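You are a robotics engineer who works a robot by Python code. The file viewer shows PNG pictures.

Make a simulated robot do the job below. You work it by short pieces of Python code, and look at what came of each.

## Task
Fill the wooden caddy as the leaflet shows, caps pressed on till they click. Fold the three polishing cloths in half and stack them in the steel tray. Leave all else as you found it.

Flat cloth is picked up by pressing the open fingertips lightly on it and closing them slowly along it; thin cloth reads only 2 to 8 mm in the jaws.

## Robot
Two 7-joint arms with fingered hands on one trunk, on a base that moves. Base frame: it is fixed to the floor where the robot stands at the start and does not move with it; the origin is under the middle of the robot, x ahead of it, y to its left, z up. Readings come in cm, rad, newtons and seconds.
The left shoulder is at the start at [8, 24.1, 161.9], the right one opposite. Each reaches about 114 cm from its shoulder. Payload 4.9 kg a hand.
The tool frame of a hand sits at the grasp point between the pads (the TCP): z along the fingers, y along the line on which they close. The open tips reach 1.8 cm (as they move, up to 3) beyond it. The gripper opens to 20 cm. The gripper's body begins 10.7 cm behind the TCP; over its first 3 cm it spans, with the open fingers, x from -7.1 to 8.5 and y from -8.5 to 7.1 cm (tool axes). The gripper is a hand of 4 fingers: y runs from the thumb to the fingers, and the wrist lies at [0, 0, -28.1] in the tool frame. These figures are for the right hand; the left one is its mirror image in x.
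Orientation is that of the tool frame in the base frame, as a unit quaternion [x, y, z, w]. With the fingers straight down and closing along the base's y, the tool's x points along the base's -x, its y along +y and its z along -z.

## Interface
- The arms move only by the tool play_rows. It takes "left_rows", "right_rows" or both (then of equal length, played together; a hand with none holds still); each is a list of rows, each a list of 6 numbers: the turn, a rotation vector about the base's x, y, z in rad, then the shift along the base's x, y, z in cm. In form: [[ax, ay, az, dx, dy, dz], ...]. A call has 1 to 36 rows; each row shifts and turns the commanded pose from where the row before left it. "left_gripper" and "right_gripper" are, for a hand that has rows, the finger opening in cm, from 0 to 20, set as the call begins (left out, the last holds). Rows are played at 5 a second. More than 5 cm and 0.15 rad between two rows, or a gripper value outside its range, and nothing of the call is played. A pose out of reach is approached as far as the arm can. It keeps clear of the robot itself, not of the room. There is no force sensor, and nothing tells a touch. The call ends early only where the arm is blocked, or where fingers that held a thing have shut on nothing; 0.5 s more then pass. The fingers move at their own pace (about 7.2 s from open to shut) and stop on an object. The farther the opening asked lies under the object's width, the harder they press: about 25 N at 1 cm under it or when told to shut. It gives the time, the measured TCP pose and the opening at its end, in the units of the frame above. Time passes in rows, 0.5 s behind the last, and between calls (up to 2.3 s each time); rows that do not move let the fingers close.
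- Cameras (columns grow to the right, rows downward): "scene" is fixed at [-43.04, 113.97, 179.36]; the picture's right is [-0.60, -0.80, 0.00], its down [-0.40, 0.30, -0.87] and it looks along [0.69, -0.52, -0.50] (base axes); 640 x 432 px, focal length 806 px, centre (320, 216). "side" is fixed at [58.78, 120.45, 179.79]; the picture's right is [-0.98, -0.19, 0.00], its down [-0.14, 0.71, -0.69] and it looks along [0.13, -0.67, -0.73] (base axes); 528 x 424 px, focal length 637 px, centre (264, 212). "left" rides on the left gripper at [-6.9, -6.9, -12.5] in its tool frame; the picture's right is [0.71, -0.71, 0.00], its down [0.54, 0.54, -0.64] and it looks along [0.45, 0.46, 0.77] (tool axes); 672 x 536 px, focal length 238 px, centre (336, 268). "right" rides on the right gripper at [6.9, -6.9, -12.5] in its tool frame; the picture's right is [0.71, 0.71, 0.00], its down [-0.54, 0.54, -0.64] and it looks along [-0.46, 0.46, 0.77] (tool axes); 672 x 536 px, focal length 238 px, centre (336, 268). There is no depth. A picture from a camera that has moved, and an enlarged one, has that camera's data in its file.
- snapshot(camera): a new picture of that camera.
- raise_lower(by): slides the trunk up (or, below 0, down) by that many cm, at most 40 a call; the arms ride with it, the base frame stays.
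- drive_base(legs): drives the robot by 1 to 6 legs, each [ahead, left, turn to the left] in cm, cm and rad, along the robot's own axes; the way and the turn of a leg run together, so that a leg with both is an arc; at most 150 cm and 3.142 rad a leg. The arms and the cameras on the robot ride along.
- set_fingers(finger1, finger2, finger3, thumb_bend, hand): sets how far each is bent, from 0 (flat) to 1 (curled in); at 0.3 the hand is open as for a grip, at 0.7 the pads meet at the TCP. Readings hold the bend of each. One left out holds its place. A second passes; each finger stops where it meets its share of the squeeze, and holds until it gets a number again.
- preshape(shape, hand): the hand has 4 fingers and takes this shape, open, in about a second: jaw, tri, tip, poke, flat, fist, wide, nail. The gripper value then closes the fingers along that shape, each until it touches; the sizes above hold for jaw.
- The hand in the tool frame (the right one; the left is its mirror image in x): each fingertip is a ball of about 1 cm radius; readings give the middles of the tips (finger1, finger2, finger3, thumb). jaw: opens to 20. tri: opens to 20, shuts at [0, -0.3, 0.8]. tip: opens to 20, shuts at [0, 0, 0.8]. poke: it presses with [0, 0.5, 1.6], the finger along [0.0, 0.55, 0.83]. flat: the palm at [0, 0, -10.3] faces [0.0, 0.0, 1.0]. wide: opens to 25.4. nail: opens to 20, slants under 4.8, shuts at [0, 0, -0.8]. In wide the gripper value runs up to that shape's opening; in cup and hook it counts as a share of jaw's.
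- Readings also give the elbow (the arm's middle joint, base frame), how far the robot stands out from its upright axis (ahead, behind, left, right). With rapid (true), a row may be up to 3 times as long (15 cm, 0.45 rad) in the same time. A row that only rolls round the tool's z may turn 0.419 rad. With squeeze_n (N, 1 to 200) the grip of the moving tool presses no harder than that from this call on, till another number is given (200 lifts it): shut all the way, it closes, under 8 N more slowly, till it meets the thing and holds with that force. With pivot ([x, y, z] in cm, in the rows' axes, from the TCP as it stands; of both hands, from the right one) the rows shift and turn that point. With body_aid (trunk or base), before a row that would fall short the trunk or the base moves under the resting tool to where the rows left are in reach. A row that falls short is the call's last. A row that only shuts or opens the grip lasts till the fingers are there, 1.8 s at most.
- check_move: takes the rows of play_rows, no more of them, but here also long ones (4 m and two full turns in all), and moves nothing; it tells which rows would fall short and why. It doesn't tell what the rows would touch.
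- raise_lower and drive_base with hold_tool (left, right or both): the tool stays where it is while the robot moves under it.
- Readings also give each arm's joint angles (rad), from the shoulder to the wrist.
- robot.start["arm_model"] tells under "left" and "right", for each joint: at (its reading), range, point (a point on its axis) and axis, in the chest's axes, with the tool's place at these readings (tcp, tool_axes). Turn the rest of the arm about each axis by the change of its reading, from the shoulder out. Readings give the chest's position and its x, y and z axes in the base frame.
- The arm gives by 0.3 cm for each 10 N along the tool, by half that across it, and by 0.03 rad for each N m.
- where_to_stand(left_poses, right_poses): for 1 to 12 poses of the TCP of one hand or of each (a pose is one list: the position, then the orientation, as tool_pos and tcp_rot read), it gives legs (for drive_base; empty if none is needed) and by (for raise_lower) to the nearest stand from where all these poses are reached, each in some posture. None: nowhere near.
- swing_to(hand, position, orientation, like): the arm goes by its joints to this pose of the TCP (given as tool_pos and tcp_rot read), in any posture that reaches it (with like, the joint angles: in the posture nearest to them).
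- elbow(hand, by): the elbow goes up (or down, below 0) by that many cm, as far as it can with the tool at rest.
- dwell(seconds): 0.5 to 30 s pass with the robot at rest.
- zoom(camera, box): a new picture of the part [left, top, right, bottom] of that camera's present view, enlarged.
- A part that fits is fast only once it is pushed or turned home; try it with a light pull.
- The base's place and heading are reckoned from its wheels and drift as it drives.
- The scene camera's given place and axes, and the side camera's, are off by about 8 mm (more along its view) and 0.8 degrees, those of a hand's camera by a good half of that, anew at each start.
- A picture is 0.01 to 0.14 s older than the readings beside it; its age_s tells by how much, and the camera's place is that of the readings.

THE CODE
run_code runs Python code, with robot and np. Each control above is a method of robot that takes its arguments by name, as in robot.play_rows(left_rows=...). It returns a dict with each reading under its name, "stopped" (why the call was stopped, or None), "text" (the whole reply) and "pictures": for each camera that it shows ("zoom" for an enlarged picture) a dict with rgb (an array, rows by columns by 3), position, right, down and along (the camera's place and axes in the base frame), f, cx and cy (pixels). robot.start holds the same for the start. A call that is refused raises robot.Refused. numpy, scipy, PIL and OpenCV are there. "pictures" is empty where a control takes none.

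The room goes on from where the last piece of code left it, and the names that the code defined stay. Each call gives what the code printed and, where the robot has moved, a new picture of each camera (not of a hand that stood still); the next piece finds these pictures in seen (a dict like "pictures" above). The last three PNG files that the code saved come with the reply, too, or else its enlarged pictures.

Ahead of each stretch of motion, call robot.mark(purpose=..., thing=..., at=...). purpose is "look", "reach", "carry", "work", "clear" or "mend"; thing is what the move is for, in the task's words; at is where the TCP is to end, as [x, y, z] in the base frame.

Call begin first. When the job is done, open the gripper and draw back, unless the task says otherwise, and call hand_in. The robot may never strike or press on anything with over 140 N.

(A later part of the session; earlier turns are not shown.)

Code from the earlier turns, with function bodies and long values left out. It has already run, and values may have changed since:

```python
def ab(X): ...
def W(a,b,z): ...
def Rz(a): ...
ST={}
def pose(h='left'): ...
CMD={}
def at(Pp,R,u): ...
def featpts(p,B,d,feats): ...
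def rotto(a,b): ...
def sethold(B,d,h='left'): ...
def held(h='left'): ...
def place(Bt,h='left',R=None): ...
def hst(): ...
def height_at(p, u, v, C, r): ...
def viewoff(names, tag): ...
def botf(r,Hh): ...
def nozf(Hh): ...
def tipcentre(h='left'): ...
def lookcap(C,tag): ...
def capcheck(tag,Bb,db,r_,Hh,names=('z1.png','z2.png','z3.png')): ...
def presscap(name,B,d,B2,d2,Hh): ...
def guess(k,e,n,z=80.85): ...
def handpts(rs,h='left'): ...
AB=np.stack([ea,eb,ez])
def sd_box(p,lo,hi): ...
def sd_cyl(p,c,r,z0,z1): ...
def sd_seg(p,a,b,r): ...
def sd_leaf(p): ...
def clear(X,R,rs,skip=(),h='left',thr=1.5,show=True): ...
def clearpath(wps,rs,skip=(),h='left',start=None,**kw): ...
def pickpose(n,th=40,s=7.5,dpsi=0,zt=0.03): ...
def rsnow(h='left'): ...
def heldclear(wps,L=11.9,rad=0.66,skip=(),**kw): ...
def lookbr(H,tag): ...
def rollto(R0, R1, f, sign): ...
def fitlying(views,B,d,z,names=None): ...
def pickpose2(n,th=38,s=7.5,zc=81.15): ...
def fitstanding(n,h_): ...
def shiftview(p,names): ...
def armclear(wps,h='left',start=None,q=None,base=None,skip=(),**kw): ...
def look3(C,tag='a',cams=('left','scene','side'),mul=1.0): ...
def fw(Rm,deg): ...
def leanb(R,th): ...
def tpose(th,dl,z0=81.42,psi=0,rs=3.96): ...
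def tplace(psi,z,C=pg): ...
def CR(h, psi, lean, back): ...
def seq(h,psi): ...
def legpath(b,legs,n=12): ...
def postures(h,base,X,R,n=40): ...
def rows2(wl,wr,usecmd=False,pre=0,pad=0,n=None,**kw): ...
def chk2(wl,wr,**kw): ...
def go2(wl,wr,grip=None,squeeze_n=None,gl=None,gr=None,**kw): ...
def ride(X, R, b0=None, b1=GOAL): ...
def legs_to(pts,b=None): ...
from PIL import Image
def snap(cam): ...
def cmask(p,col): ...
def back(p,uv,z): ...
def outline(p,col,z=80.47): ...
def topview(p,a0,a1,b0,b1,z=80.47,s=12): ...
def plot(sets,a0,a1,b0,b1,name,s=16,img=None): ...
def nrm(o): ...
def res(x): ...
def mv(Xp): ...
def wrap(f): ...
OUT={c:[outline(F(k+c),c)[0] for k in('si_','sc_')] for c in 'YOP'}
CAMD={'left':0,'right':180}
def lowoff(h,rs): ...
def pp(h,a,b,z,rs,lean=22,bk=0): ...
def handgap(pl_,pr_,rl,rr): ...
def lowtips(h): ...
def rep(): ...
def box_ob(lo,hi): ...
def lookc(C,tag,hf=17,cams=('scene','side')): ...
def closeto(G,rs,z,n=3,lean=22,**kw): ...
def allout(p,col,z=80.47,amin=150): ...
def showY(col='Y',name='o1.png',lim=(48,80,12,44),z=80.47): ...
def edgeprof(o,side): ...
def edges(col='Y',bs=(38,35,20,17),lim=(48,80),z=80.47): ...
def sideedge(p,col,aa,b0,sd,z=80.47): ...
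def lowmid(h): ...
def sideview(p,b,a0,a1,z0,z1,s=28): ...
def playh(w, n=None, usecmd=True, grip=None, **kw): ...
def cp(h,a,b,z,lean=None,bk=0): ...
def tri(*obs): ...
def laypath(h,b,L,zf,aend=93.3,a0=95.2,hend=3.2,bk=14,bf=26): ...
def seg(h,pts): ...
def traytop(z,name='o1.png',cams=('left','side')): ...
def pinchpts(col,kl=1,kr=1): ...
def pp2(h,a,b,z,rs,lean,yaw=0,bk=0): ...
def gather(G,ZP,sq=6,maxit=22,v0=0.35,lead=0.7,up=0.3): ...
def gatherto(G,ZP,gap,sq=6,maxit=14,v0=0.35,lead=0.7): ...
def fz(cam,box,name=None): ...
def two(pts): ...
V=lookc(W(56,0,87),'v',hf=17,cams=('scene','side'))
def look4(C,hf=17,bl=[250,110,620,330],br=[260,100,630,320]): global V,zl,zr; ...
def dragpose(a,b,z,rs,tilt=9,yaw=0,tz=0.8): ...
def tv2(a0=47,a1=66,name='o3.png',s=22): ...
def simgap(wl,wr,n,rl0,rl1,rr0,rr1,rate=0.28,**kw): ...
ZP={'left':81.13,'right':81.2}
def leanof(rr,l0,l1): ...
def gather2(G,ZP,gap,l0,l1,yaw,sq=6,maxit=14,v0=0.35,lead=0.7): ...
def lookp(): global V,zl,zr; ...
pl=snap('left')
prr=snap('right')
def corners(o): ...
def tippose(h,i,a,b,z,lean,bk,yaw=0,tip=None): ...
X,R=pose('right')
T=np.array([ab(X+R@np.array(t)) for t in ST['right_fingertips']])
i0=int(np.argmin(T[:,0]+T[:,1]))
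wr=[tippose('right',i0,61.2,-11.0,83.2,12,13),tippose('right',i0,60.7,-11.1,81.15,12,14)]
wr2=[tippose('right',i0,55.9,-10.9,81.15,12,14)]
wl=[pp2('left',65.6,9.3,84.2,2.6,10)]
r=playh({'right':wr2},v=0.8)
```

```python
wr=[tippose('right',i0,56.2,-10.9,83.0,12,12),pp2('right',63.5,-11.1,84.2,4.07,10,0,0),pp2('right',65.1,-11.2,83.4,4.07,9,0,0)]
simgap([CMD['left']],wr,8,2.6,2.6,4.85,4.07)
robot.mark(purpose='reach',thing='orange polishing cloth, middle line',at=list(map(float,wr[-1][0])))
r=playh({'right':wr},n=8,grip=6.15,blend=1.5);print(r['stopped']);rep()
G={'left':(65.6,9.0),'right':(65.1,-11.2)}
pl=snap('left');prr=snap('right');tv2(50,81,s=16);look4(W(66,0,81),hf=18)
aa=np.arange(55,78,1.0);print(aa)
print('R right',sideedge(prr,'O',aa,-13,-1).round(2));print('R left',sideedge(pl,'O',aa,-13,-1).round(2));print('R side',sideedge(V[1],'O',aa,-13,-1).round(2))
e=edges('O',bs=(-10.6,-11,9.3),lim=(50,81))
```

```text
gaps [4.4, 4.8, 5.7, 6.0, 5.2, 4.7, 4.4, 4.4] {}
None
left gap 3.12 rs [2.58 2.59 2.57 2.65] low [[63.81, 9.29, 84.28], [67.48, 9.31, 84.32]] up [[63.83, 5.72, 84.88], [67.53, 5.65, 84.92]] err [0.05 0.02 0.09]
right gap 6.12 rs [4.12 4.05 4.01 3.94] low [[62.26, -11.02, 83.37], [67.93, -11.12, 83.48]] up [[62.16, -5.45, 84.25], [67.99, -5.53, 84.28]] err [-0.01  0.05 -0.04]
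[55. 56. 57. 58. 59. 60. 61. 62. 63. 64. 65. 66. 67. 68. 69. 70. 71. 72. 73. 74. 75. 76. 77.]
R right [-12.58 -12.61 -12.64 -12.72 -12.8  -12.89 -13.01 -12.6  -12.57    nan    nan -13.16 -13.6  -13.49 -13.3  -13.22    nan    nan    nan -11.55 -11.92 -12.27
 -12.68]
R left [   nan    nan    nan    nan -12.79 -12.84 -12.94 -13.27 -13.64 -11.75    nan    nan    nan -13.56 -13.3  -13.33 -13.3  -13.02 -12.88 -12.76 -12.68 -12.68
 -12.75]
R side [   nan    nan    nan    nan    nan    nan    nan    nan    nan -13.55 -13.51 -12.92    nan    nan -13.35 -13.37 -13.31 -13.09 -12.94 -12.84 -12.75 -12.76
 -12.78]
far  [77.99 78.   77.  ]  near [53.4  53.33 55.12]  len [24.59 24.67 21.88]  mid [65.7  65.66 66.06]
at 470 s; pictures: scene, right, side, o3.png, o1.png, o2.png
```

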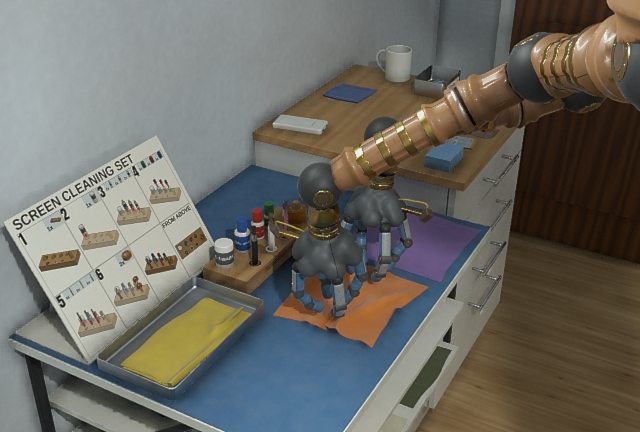

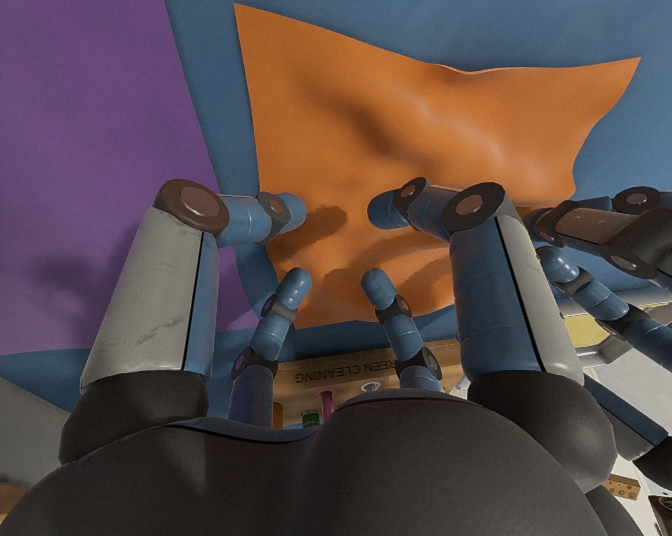

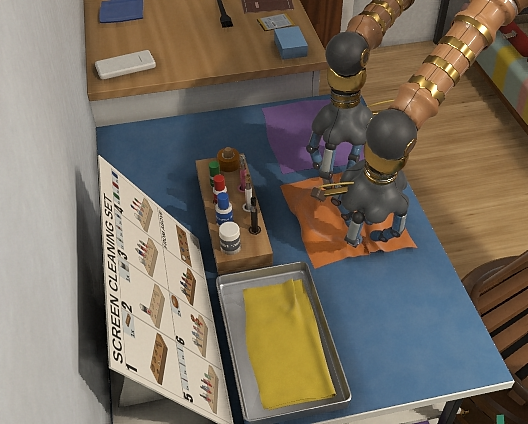

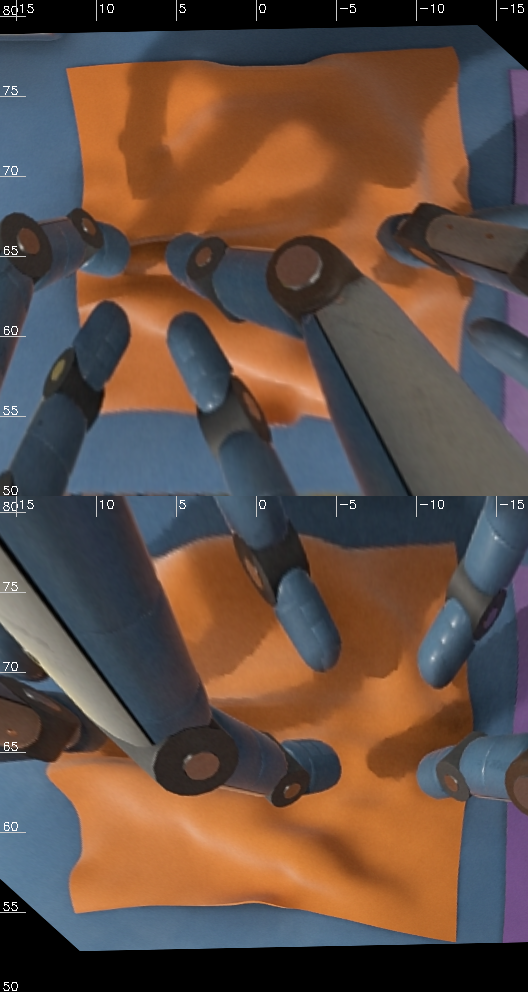

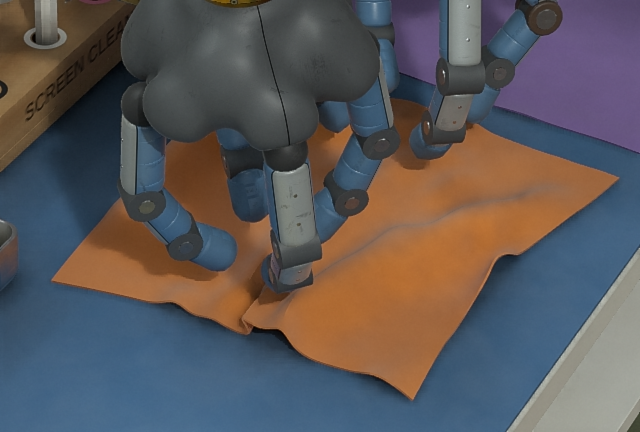

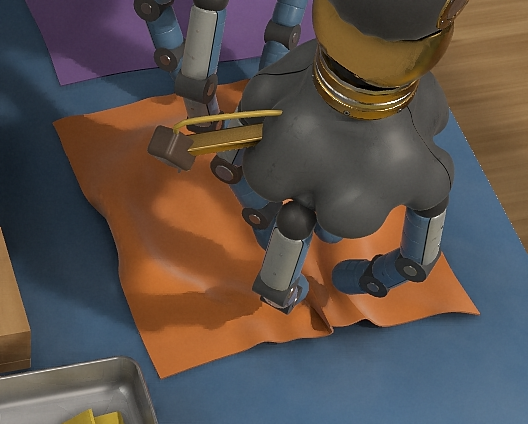

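```python
q1=fz('side',[335,225,423,296],'o1.png');q3=fz('scene',[280,285,387,357],'o2.png');zl=fz('left',[265,200,377,289],'o3.png')
```

```text
at 470 s; pictures: o1.png, o2.png, o3.png
```

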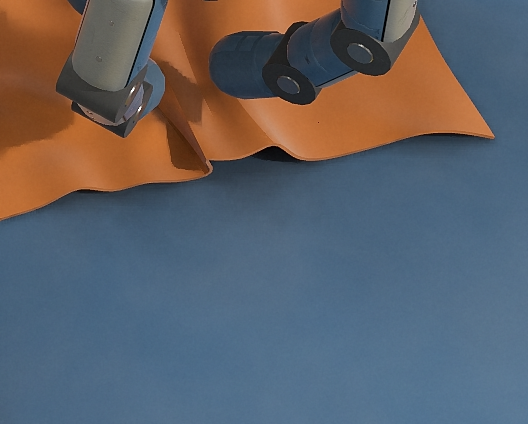

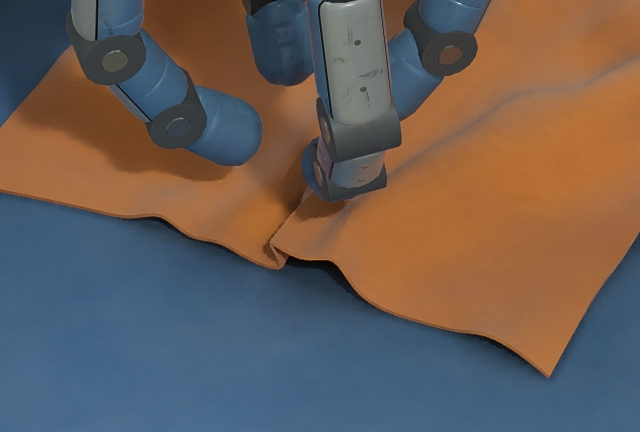

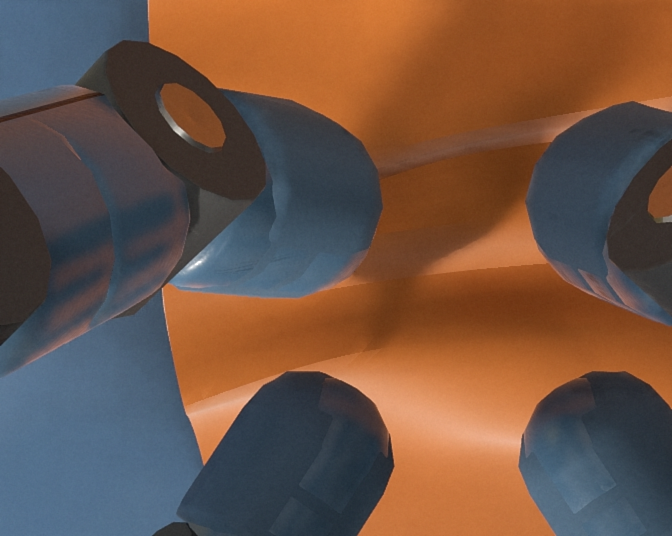

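```python
X,R=pose('left');T=np.array([ab(X+R@np.array(t)) for t in ST['left_fingertips']]);i1=int(np.argmin(T[:,0]-T[:,1]));t=np.array(ST['left_fingertips'][i1]);t[:2]*=4.07/np.hypot(*t[:2]);t[2]=0.75;print(T.round(1),i1,t)
print(sideedge(snap('side'),'O',[55.5,56,57,58,59,60],11,1).round(2),sideedge(q1,'O',[55.5,56,57,58,59,60],11,1).round(2),sideedge(q3,'O',[55.5,56,57,58,59,60],11,1).round(2))
wl=[tippose('left',i1,58.4,9.1,83.4,11,12,tip=t),tippose('left',i1,57.9,9.1,81.1,11,13,tip=t)];wl2=[tippose('left',i1,54.2,9.05,81.1,11,13,tip=t)]
simgap(wl+wl2,[CMD['right']],12,2.6,4.07,4.07,4.07);armclear(wl+wl2)
robot.mark(purpose='mend',thing='orange polishing cloth: draw the pleat out of its left side',at=list(map(float,wl2[-1][0])))
r=playh({'left':wl},n=8,grip=6.15,blend=1.0);print(r['stopped']);rep()
r=playh({'left':wl2},v=0.8);print(r['stopped']);rep()
tv2(49,81,s=16);look4(W(65,0,81),hf=18)
```

```text
[[67.5  9.3 84.3]
 [63.8  9.3 84.3]
 [63.8  5.7 84.9]
 [67.5  5.7 84.9]] 1 [0.05 4.07 0.75]
[10.96 10.81 10.62 10.65 10.73 10.82] [11.13 10.93 10.69 10.71 10.83 10.93] [11.16 10.94 10.62 10.66 10.87 10.98]
gaps [4.3, 4.0, 4.0, 4.4, 4.9, 5.4, 5.3, 4.9, 4.3, 3.6, 3.1, 2.9] {}
6 rows; min [-1.46  1.2   2.13  1.48 -1.05 -1.09  1.52] max [-1.18  1.24  2.27  1.74 -0.66 -0.97  1.72] end [-1.46  1.2   2.27  1.74 -0.66 -0.97  1.52] err 0.00 elbow [ 21.31   3.64 133.54] forearm {}
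None
left gap 6.08 rs [3.95 3.8  4.02 4.11] low [[58.07, 9.01, 81.44], [63.47, 9.12, 82.5]] up [[57.7, 3.63, 82.37], [63.37, 3.51, 83.53]] err [0.02 0.07 0.17]
right gap 6.12 rs [4.12 4.05 4.01 3.94] low [[62.22, -11.01, 83.39], [67.89, -11.09, 83.5]] up [[62.11, -5.43, 84.26], [67.94, -5.5, 84.3]] err [-0.06  0.07 -0.02]
None
left gap 6.04 rs [3.95 3.88 4.02 4.11] low [[54.46, 9.02, 81.4], [59.86, 9.03, 82.54]] up [[54.07, 3.55, 82.4], [59.74, 3.42, 83.56]] err [0.09 0.04 0.2 ]
right gap 6.12 rs [4.12 4.05 4.01 3.94] low [[62.24, -11.02, 83.36], [67.91, -11.12, 83.47]] up [[62.14, -5.45, 84.23], [67.97, -5.53, 84.27]] err [-0.04  0.05 -0.05]
at 474 s; pictures: scene, left, side, o3.png, o1.png, o2.png
```

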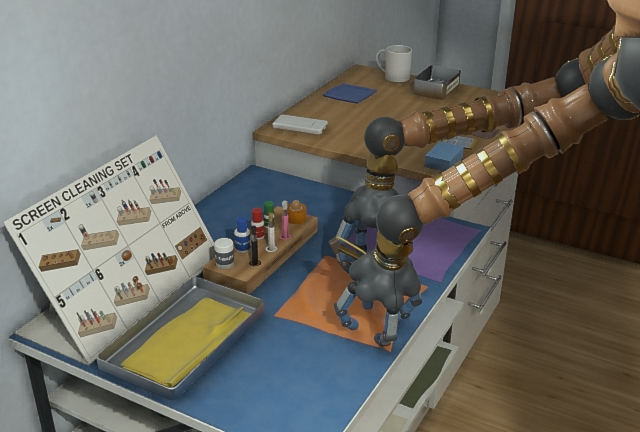

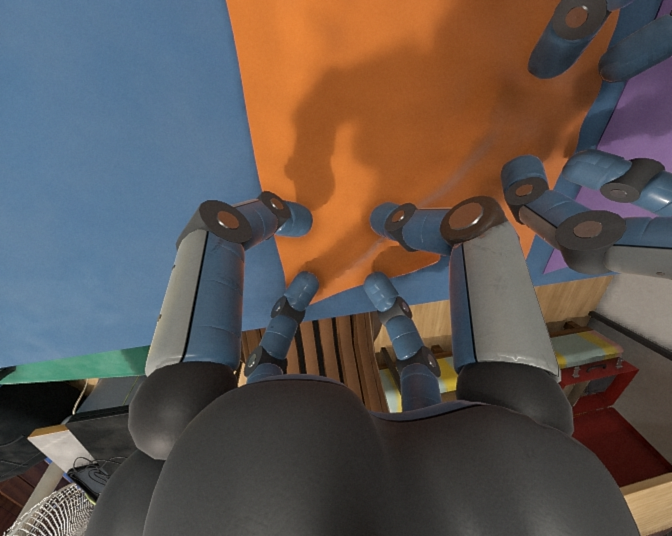

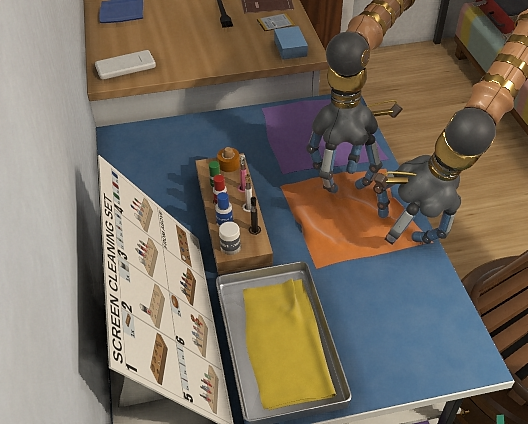

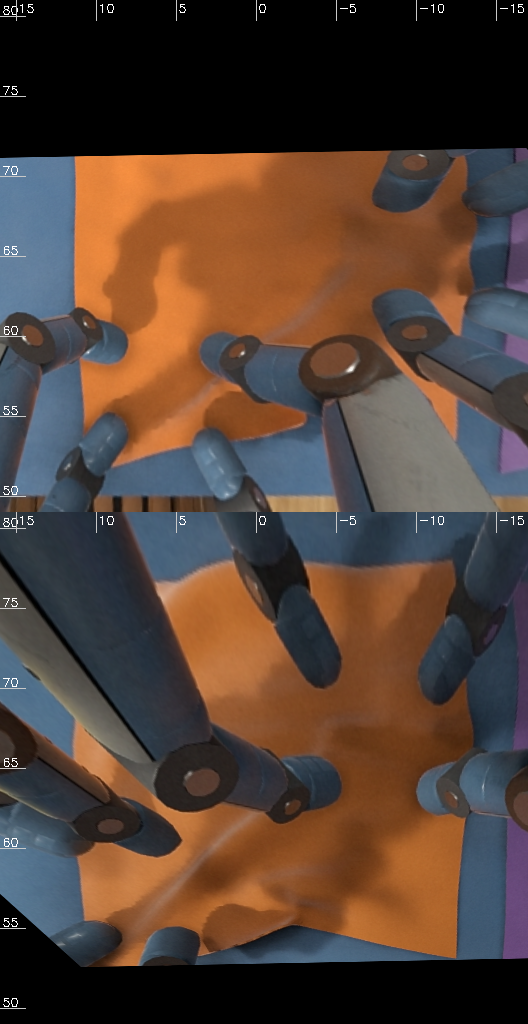

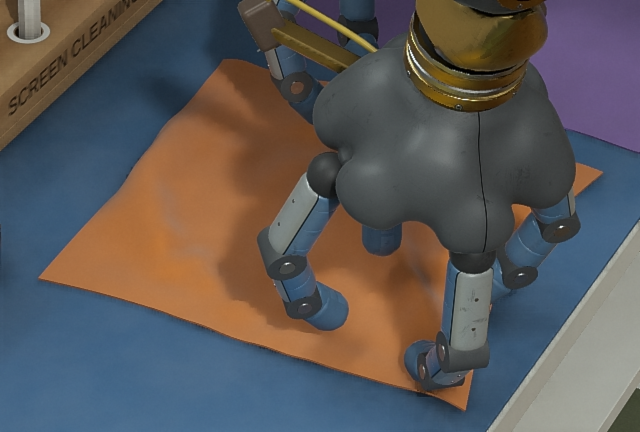

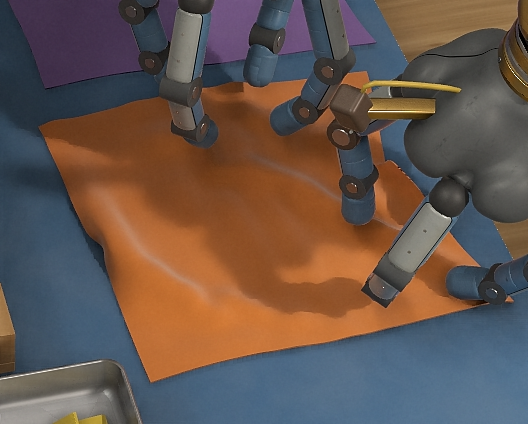

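```python
wl=[tippose('left',i1,54.6,9.05,83.0,11,12,tip=t),pp2('left',62.5,9.3,84.2,4.07,9),pp2('left',65.2,9.4,83.4,4.07,9)]
wr=[pp2('right',66.7,-11.3,83.4,4.07,9)]
simgap(wl,wr,8,4.07,4.07,4.07,4.07)
robot.mark(purpose='reach',thing='orange polishing cloth, middle line',at=list(map(float,wl[-1][0])))
r=playh({'left':wl,'right':wr},n=8,blend=1.5);print(r['stopped']);rep()
pl=snap('left');prr=snap('right');tv2(49,81,s=16);look4(W(65,0,81),hf=18)
aa=np.arange(58,73,1.0);print(aa)
print('R right',sideedge(prr,'O',aa,-13,-1).round(2));print('R left',sideedge(pl,'O',aa,-13,-1).round(2));print('R side',sideedge(V[1],'O',aa,-13,-1).round(2))
print('L left',sideedge(pl,'O',aa,11.3,1).round(2));print('L side',sideedge(V[1],'O',aa,11.3,1).round(2));print('L scene',sideedge(V[0],'O',aa,11.3,1).round(2))
e=edges('O',bs=(-10.6,-11,9,9.6),lim=(50,81))
```

```text
gaps [3.0, 3.2, 4.1, 5.0, 5.0, 4.1, 3.5, 3.3] {}
None
left gap 6.04 rs [3.95 4.12 4.02 4.11] low [[62.37, 9.53, 83.38], [68.04, 9.38, 83.5]] up [[62.36, 3.88, 84.47], [68.14, 3.74, 84.33]] err [0.04 0.07 0.09]
right gap 6.12 rs [4.12 4.05 4.01 3.94] low [[63.85, -11.1, 83.39], [69.52, -11.2, 83.5]] up [[63.74, -5.52, 84.26], [69.57, -5.6, 84.3]] err [-0.03  0.07 -0.02]
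[58. 59. 60. 61. 62. 63. 64. 65. 66. 67. 68. 69. 70. 71. 72.]
R right [-12.72 -12.8  -12.9  -13.01 -13.16 -13.31    nan -12.41    nan -12.58 -13.47 -13.21 -13.13 -13.08    nan]
R left [   nan    nan    nan    nan -13.28 -13.72 -13.5  -13.43 -13.73    nan    nan    nan -13.32 -13.17 -12.87]
R side [   nan    nan    nan    nan    nan    nan -13.55 -13.5  -13.79 -13.89 -12.75    nan -13.08 -13.2  -12.97]
L left [  nan   nan   nan 11.33 11.4  11.43 11.4  11.38   nan   nan 11.19 11.13 11.33 11.38 11.46]
L side [10.95 11.03 11.02 11.16 11.13 11.15 11.33 11.32 11.23 11.24 11.24 11.22 11.26 11.33 11.42]
L scene [10.98 11.04 10.98 11.11 11.11 11.05 11.32 11.35 11.22 11.24 11.26 11.23 11.29 11.36 11.46]
far  [77.82 77.85 76.46 76.44]  near [54.81 54.74 54.1  54.35]  len [23.01 23.11 22.36 22.09]  mid [66.32 66.29 65.28 65.39]
at 476 s; pictures: scene, right, left, side, o3.png, o1.png, o2.png
```

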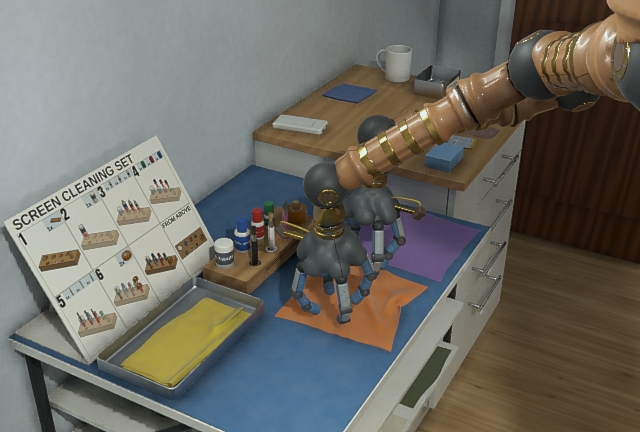

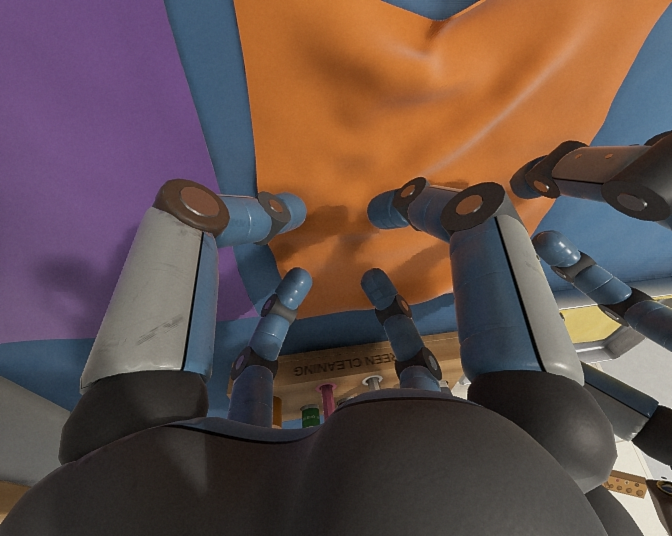

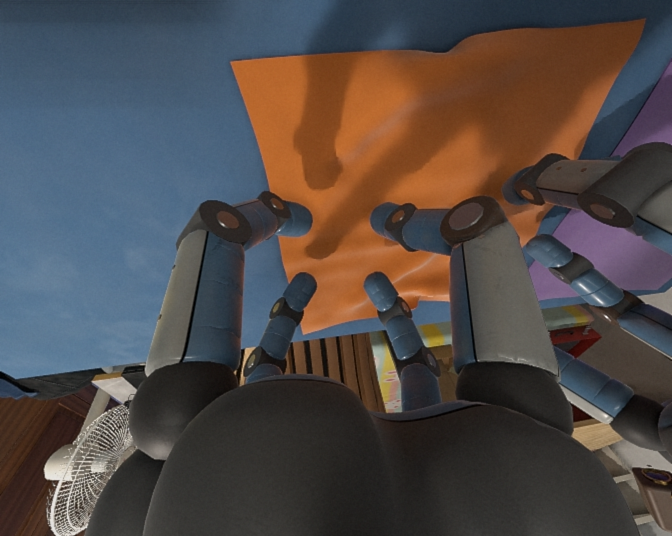

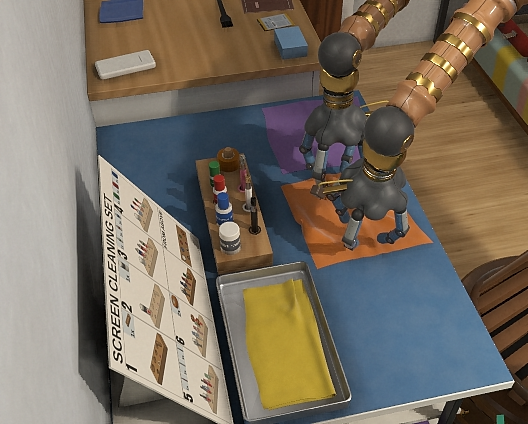

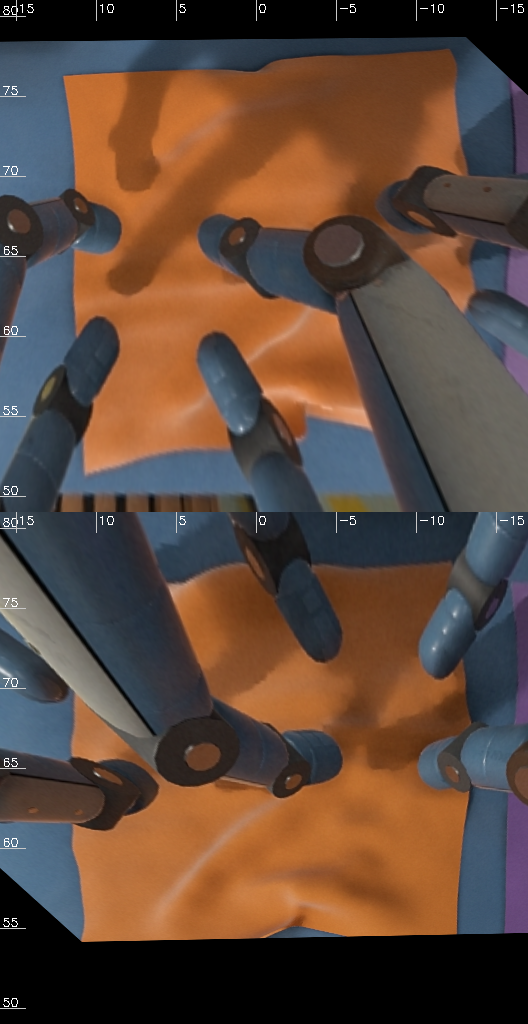

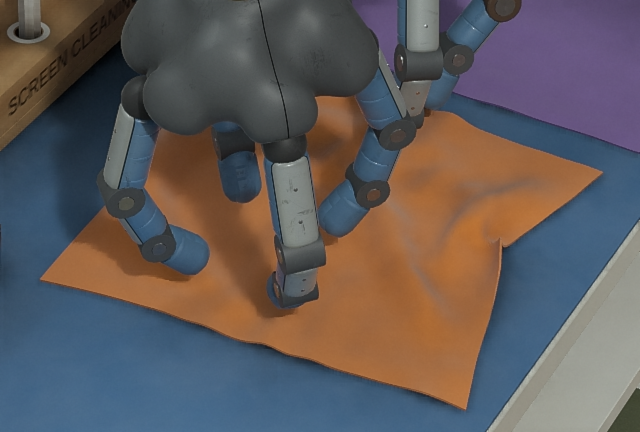

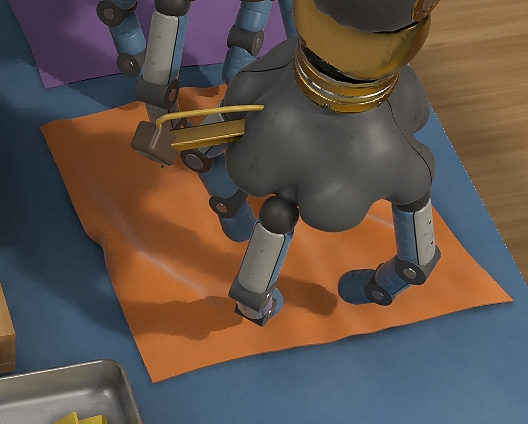

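```python
G={'left':(64.95,9.33),'right':(66.45,-11.4)};YAW={'left':0.0,'right':0.0}
def midpose(h,z,lean,d=0.0,G_=None):
    m=lowmid(h);u=np.array([m[0],m[1],0]);u/=np.linalg.norm(u);R=Rz(YAW[h])@CR(h,CAMD[h],lean,0)
    return (W(*(G_ or G)[h],z)-R@(m-u*d),R)
def stepgather(gaps,lean,spmin=2.7,sq=7.5,dz=0):
    for k,g in enumerate(gaps):
        w={};gg={}
        for h in G:
            lo=lowtips(h)[0];sp=np.linalg.norm(lo[0]-lo[1]);go=sp>spmin
            if go: GC[h],d=g,min((GC[h]-g)*0.354,sp/2-1.0)
            else: d=0
            w[h]=[midpose(h,ZP[h]+dz,lean[k] if isinstance(lean,(list,tuple)) else lean,d)];gg[h]=GC[h]
        playh(w,n=1,grip=gg,squeeze_n=sq)
        print(ST['time'],*[(ST[h+'_finger_gap'],lowtips(h)[0].round(2).tolist(),'up z %.2f e %.2f'%(lowtips(h)[1][:,2].mean(),(pose(h)[0]-CMD[h][0])[2])) for h in G])
w={h:[midpose(h,82.3,9),midpose(h,ZP[h],9)] for h in G};GC={'left':6.15,'right':6.15}
robot.mark(purpose='work',thing='orange polishing cloth: gather a ridge along its middle line',at=list(map(float,pp('left',*G['left'],81.3,1.4,6)[0])))
r=playh(w,v=1.0,blend=0.6);print(r['stopped']);rep()
stepgather([5.2,4.3,3.4],[8.5,7.5,6.5],spmin=3.3)
lookp()
```

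```text
None
left gap 6.08 rs [3.95 4.17 4.02 4.11] low [[62.09, 9.51, 81.41], [67.84, 9.35, 81.47]] up [[62.14, 3.86, 82.42], [67.93, 3.71, 82.3]] err [0.03 0.09 0.26]
right gap 6.16 rs [4.12 4.05 4.01 3.94] low [[63.55, -11.33, 81.45], [69.22, -11.43, 81.56]] up [[63.44, -5.76, 82.31], [69.28, -5.83, 82.34]] err [-0.06  0.03  0.28]
477.7 (5.59, [[62.46, 9.34, 81.46], [67.56, 9.51, 81.44]], 'up z 82.22 e 0.18') (5.62, [[63.72, -11.39, 81.44], [68.69, -11.37, 81.59]], 'up z 82.13 e 0.18')
478.5 (4.67, [[62.86, 9.2, 81.39], [67.14, 9.07, 81.42]], 'up z 81.89 e 0.20') (4.48, [[64.52, -10.99, 81.45], [68.07, -10.88, 81.61]], 'up z 82.03 e 0.10')
479.2 (3.72, [[63.23, 9.19, 81.45], [66.73, 9.11, 81.33]], 'up z 81.73 e 0.16') (3.91, [[64.91, -11.24, 81.5], [67.83, -11.16, 81.6]], 'up z 81.76 e 0.16')
at 479 s; pictures: scene, right, left, side, o1.png, o2.png, o3.png
```

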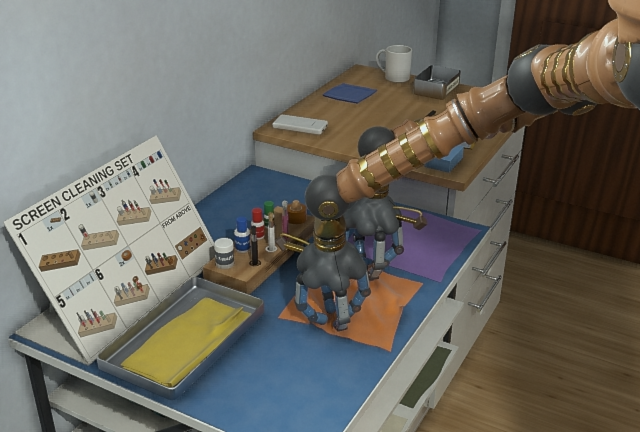

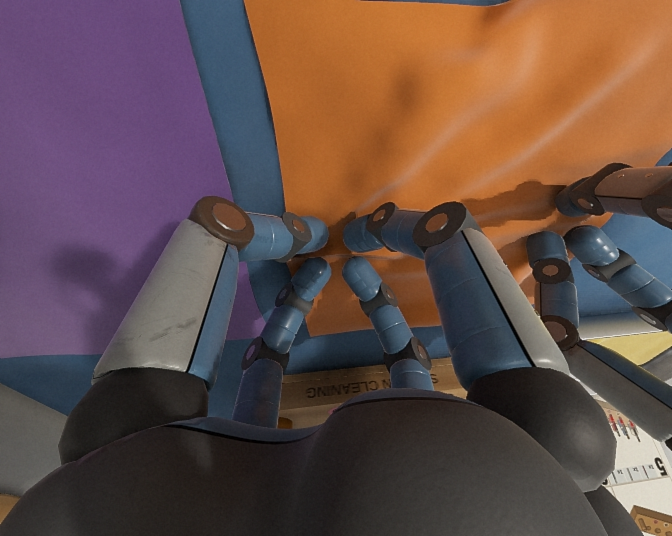

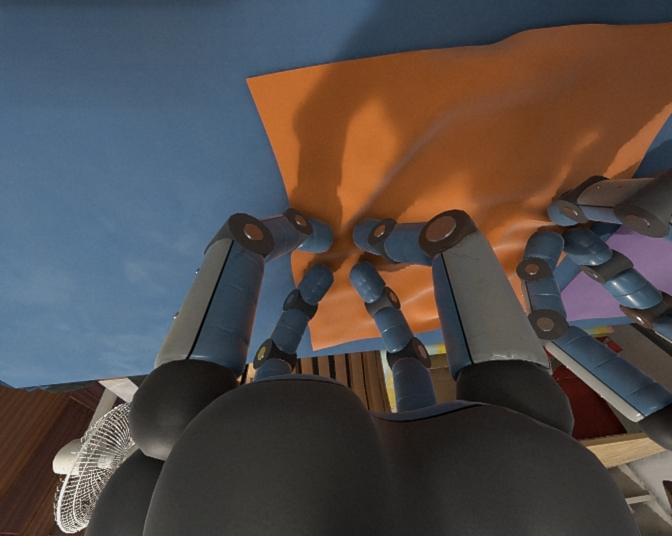

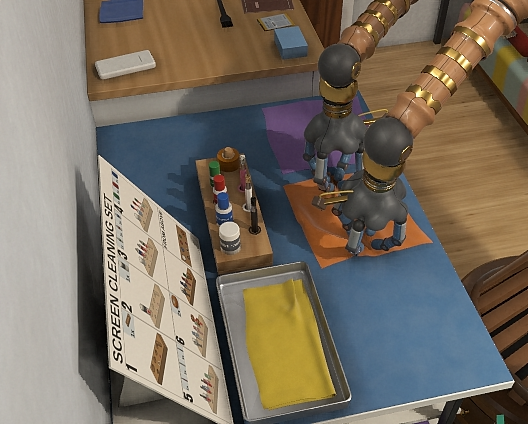

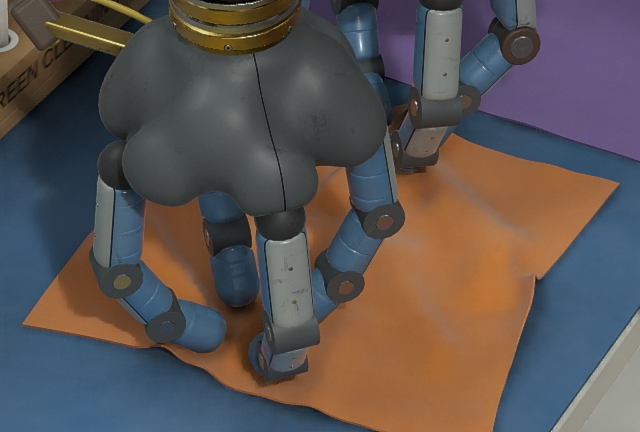

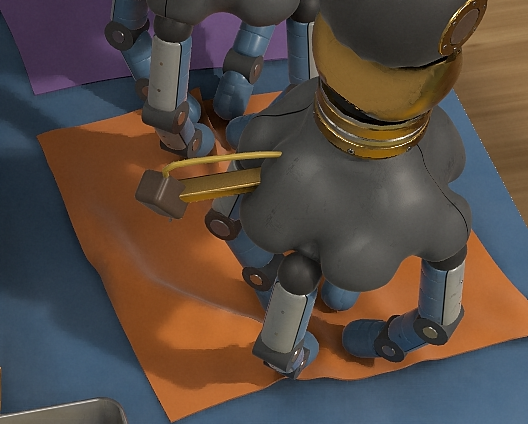

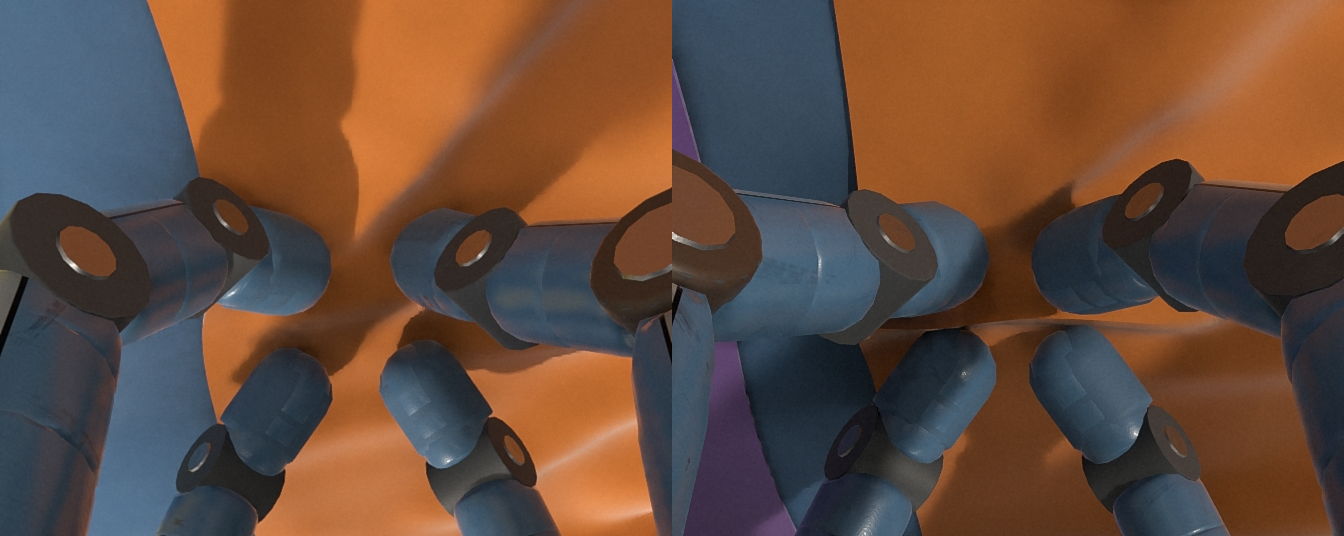

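```python
def cornersO(col='O',cams=('side','scene'),C=None):
    out={}
    for cam in cams:
        p=lookc(W(65,0,81) if C is None else C,'c',hf=21,cams=(cam,))[0];q=allout(p,col)@AB.T;c=(q[:,:2].min(0)+q[:,:2].max(0))/2
        out[cam]=np.array([q[np.argmax((q[:,:2]-c)@np.array(d)),:2] for d in((1,1),(-1,1),(-1,-1),(1,-1))]);print(cam,'FL NL NR FR',out[cam].round(2).tolist())
    return out
cornersO()
q1=fz('side',[335,225,405,281],'o1.png');q2=fz('side',[290,155,360,211],'o2.png');q3=fz('scene',[295,290,375,344],'o3.png');rep()
```

```text
side FL NL NR FR [[88.3, 8.59], [48.85, 14.36], [33.79, -20.2], [84.07, -9.03]]
scene FL NL NR FR [[86.25, 6.0], [51.4, 10.66], [54.65, -13.01], [93.95, -12.01]]
left gap 3.72 rs [2.25 2.37 2.31 2.51] low [[63.23, 9.19, 81.45], [66.73, 9.11, 81.33]] up [[63.38, 6.04, 81.74], [66.74, 5.82, 81.72]] err [ 0.05 -0.02  0.16]
right gap 3.91 rs [1.93 2.01 2.   2.14] low [[64.91, -11.24, 81.5], [67.83, -11.16, 81.6]] up [[65.1, -8.33, 81.74], [67.84, -8.32, 81.77]] err [-0.14  0.23  0.16]
at 479 s; pictures: o1.png, o2.png, o3.png
```

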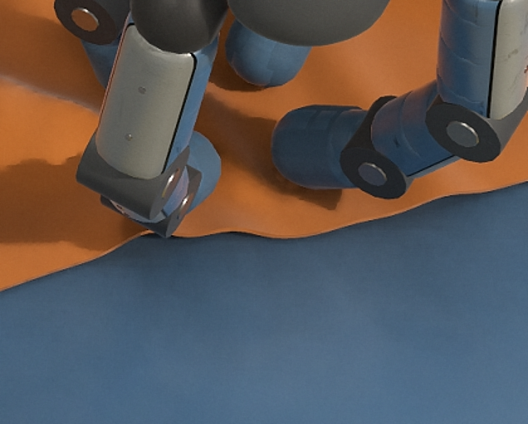

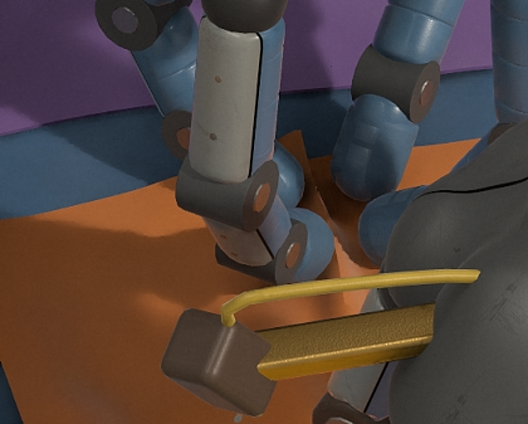

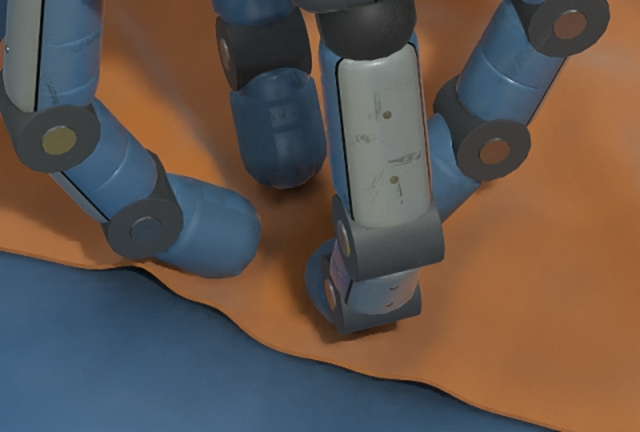

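```python
pl=snap('left');print('FL',ab(back(pl,np.array([[246.,78]]),80.47)[0]),'NL',ab(back(pl,np.array([[313.,351]]),80.47)[0]))
print(sideedge(q3,'O',[60,61,62,63,64,65,66],11.2,1).round(2),sideedge(q1,'O',[60,61,62,63,64,65,66],11.2,1).round(2))
e=edges('O',bs=(9,9.6),lim=(50,81))
```

```text
FL [75.43 12.11 80.47] NL [51.28 10.74 80.47]
[  nan 11.16 11.32 11.41 11.53 11.25 10.82] [11.01 11.22 11.33 11.41 11.49 11.25 10.85]
far  [75.81 75.74]  near [57.82 58.5 ]  len [17.99 17.24]  mid [66.81 67.12]
at 479 s; pictures: none, as the robot has not moved
```

```python
G['left']=(64.5,9.3);YAW['left']=-0.04;ZP['left']=81.0
robot.mark(purpose='work',thing='orange polishing cloth: gather the ridge at its left end',at=list(map(float,pp('left',*G['left'],81.3,1.4,6)[0])))
r=playh({'left':[midpose('left',82.0,7)]},n=1)
r=playh({'left':[pp2('left',*G['left'],82.1,3.55,8,YAW['left'])]},n=3,grip=5.1);rep()
r=playh({'left':[midpose('left',ZP['left'],8)]},n=2);rep()
GC['left']=5.1
def stepg(hs,gaps,lean,spmin=2.7,sq=7.5,dz=0,k_=0.354):
    for k,g in enumerate(gaps):
        w={};gg={}
        for h in hs:
            lo=lowtips(h)[0];sp=np.linalg.norm(lo[0]-lo[1])
            if sp>spmin: d=min((GC[h]-g)*k_,sp/2-1.0);GC[h]=g
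            else: d=0
            w[h]=[midpose(h,ZP[h]+dz,lean[k] if isinstance(lean,(list,tuple)) else lean,d)];gg[h]=GC[h]
        playh(w,n=1,grip=gg,squeeze_n=sq)
        print(ST['time'],*[(ST[h+'_finger_gap'],lowtips(h)[0].round(2).tolist(),'up z %.2f e %.2f'%(lowtips(h)[1][:,2].mean(),(pose(h)[0]-CMD[h][0])[2])) for h in hs])
stepg(['left'],[4.3,3.5],[7.5,7],spmin=3.0)
lookp()
```

```text
left gap 5.13 rs [3.44 3.47 3.5  3.47] low [[62.1, 9.39, 82.15], [66.94, 9.19, 82.2]] up [[61.86, 4.5, 82.84], [66.78, 4.33, 82.92]] err [0.03 0.04 0.11]
right gap 3.19 rs [2.47 2.43 2.19 2.1 ] low [[65.0, -11.23, 81.38], [68.0, -11.28, 81.47]] up [[64.75, -7.94, 81.61], [68.18, -8.01, 81.65]] err [-0.11  0.21  0.34]
left gap 5.17 rs [3.45 3.47 3.5  3.47] low [[62.05, 9.42, 81.5], [67.14, 9.16, 81.45]] up [[61.92, 4.59, 81.96], [66.84, 4.43, 82.03]] err [0.08 0.08 0.3 ]
right gap 3.23 rs [2.55 2.52 2.19 2.1 ] low [[64.99, -11.22, 81.38], [68.0, -11.27, 81.47]] up [[64.59, -7.97, 81.64], [68.23, -7.93, 81.62]] err [-0.11  0.21  0.34]
482.6 (4.52, [[62.86, 9.11, 81.46], [66.35, 8.87, 81.43]], 'up z 81.94 e 0.10')
483.4 (3.69, [[63.2, 9.15, 81.35], [66.14, 8.93, 81.42]], 'up z 81.60 e 0.28')
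at 483 s; pictures: scene, right, left, side, o1.png, o2.png, o3.png
```

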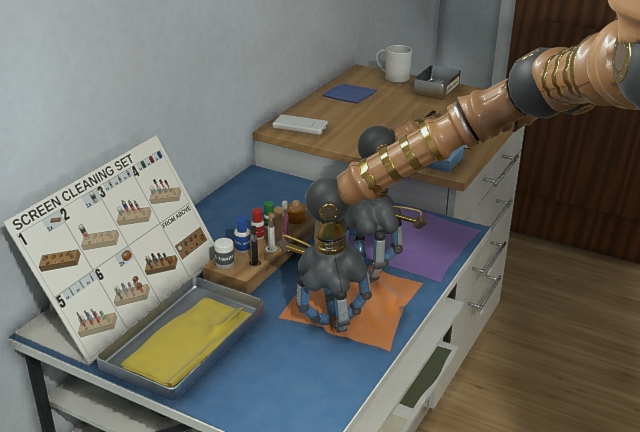

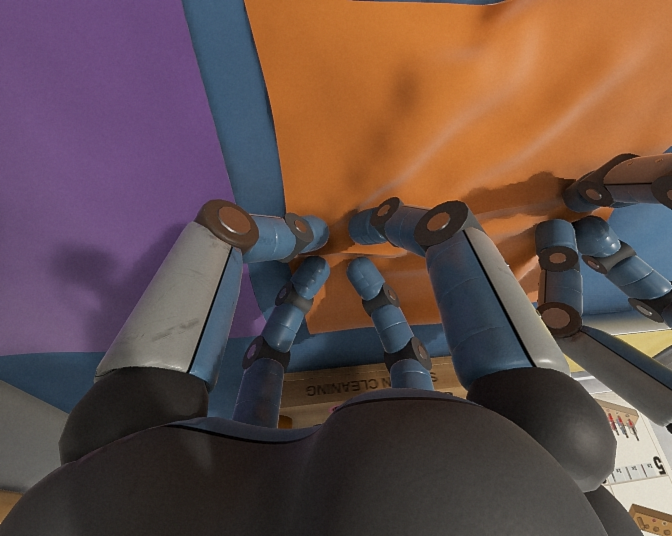

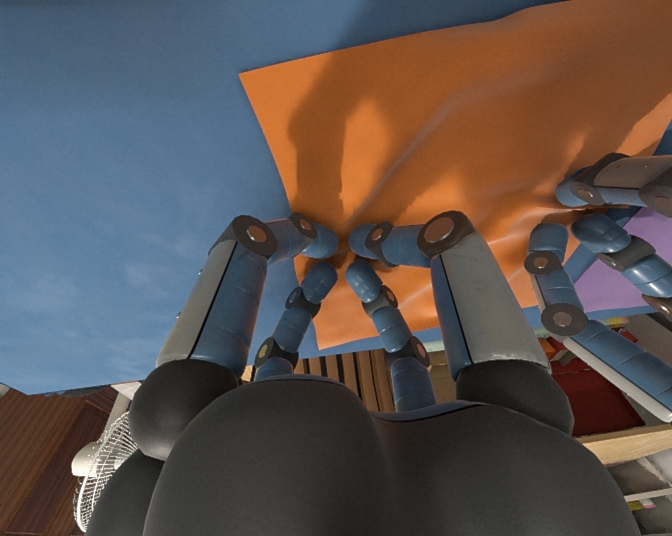

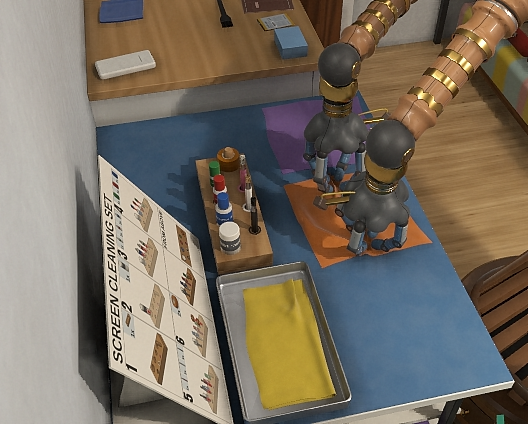

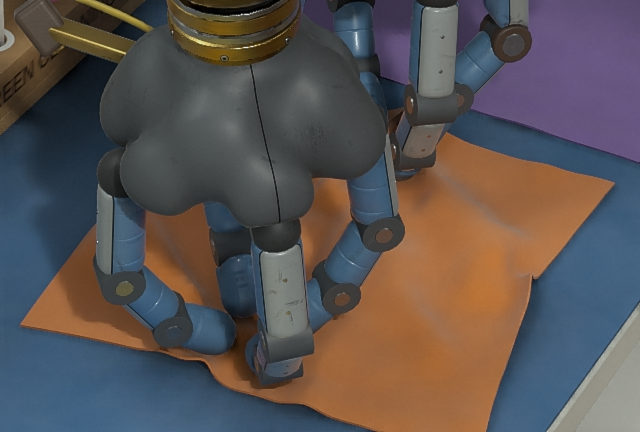

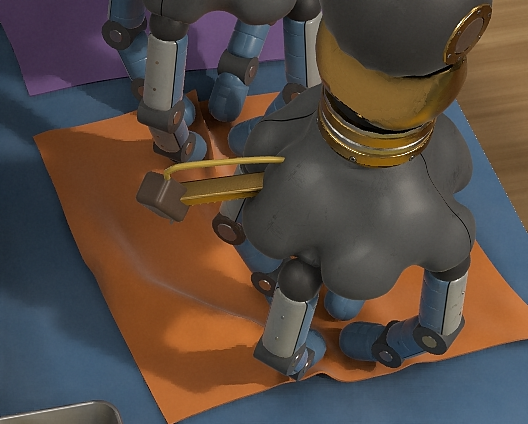

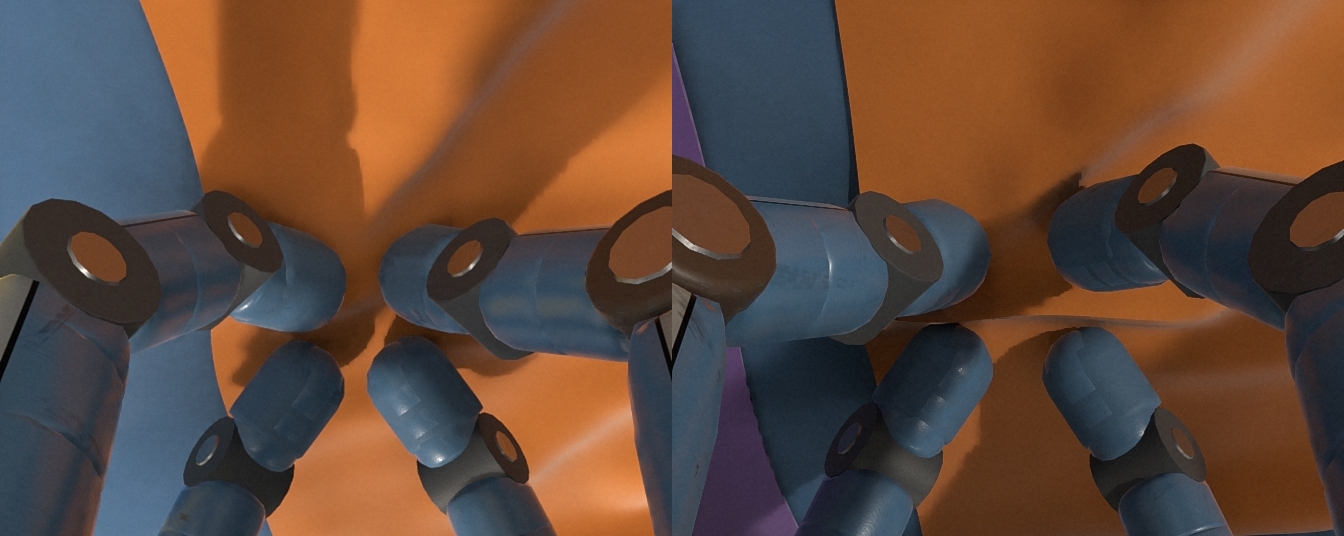

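```python
pl=snap('left');print('FL',ab(back(pl,np.array([[239.,74]]),80.47)[0]),'NL',ab(back(pl,np.array([[319.,350]]),80.47)[0]))
q1=fz('side',[335,225,423,296],'o1.png');q3=fz('scene',[295,290,402,362],'o2.png');zl=fz('left',[275,215,387,304],'o3.png');rep()
```

```text
FL [75.28 12.08 80.47] NL [51.44 10.77 80.47]
left gap 3.69 rs [1.9  1.9  1.92 2.18] low [[63.2, 9.15, 81.35], [66.14, 8.93, 81.42]] up [[63.16, 6.55, 81.65], [66.02, 6.22, 81.56]] err [ 0.13 -0.05  0.28]
right gap 3.23 rs [2.55 2.52 2.19 2.1 ] low [[65.0, -11.23, 81.38], [68.0, -11.28, 81.47]] up [[64.6, -7.97, 81.64], [68.24, -7.94, 81.62]] err [-0.11  0.21  0.34]
at 483 s; pictures: o1.png, o2.png, o3.png
```

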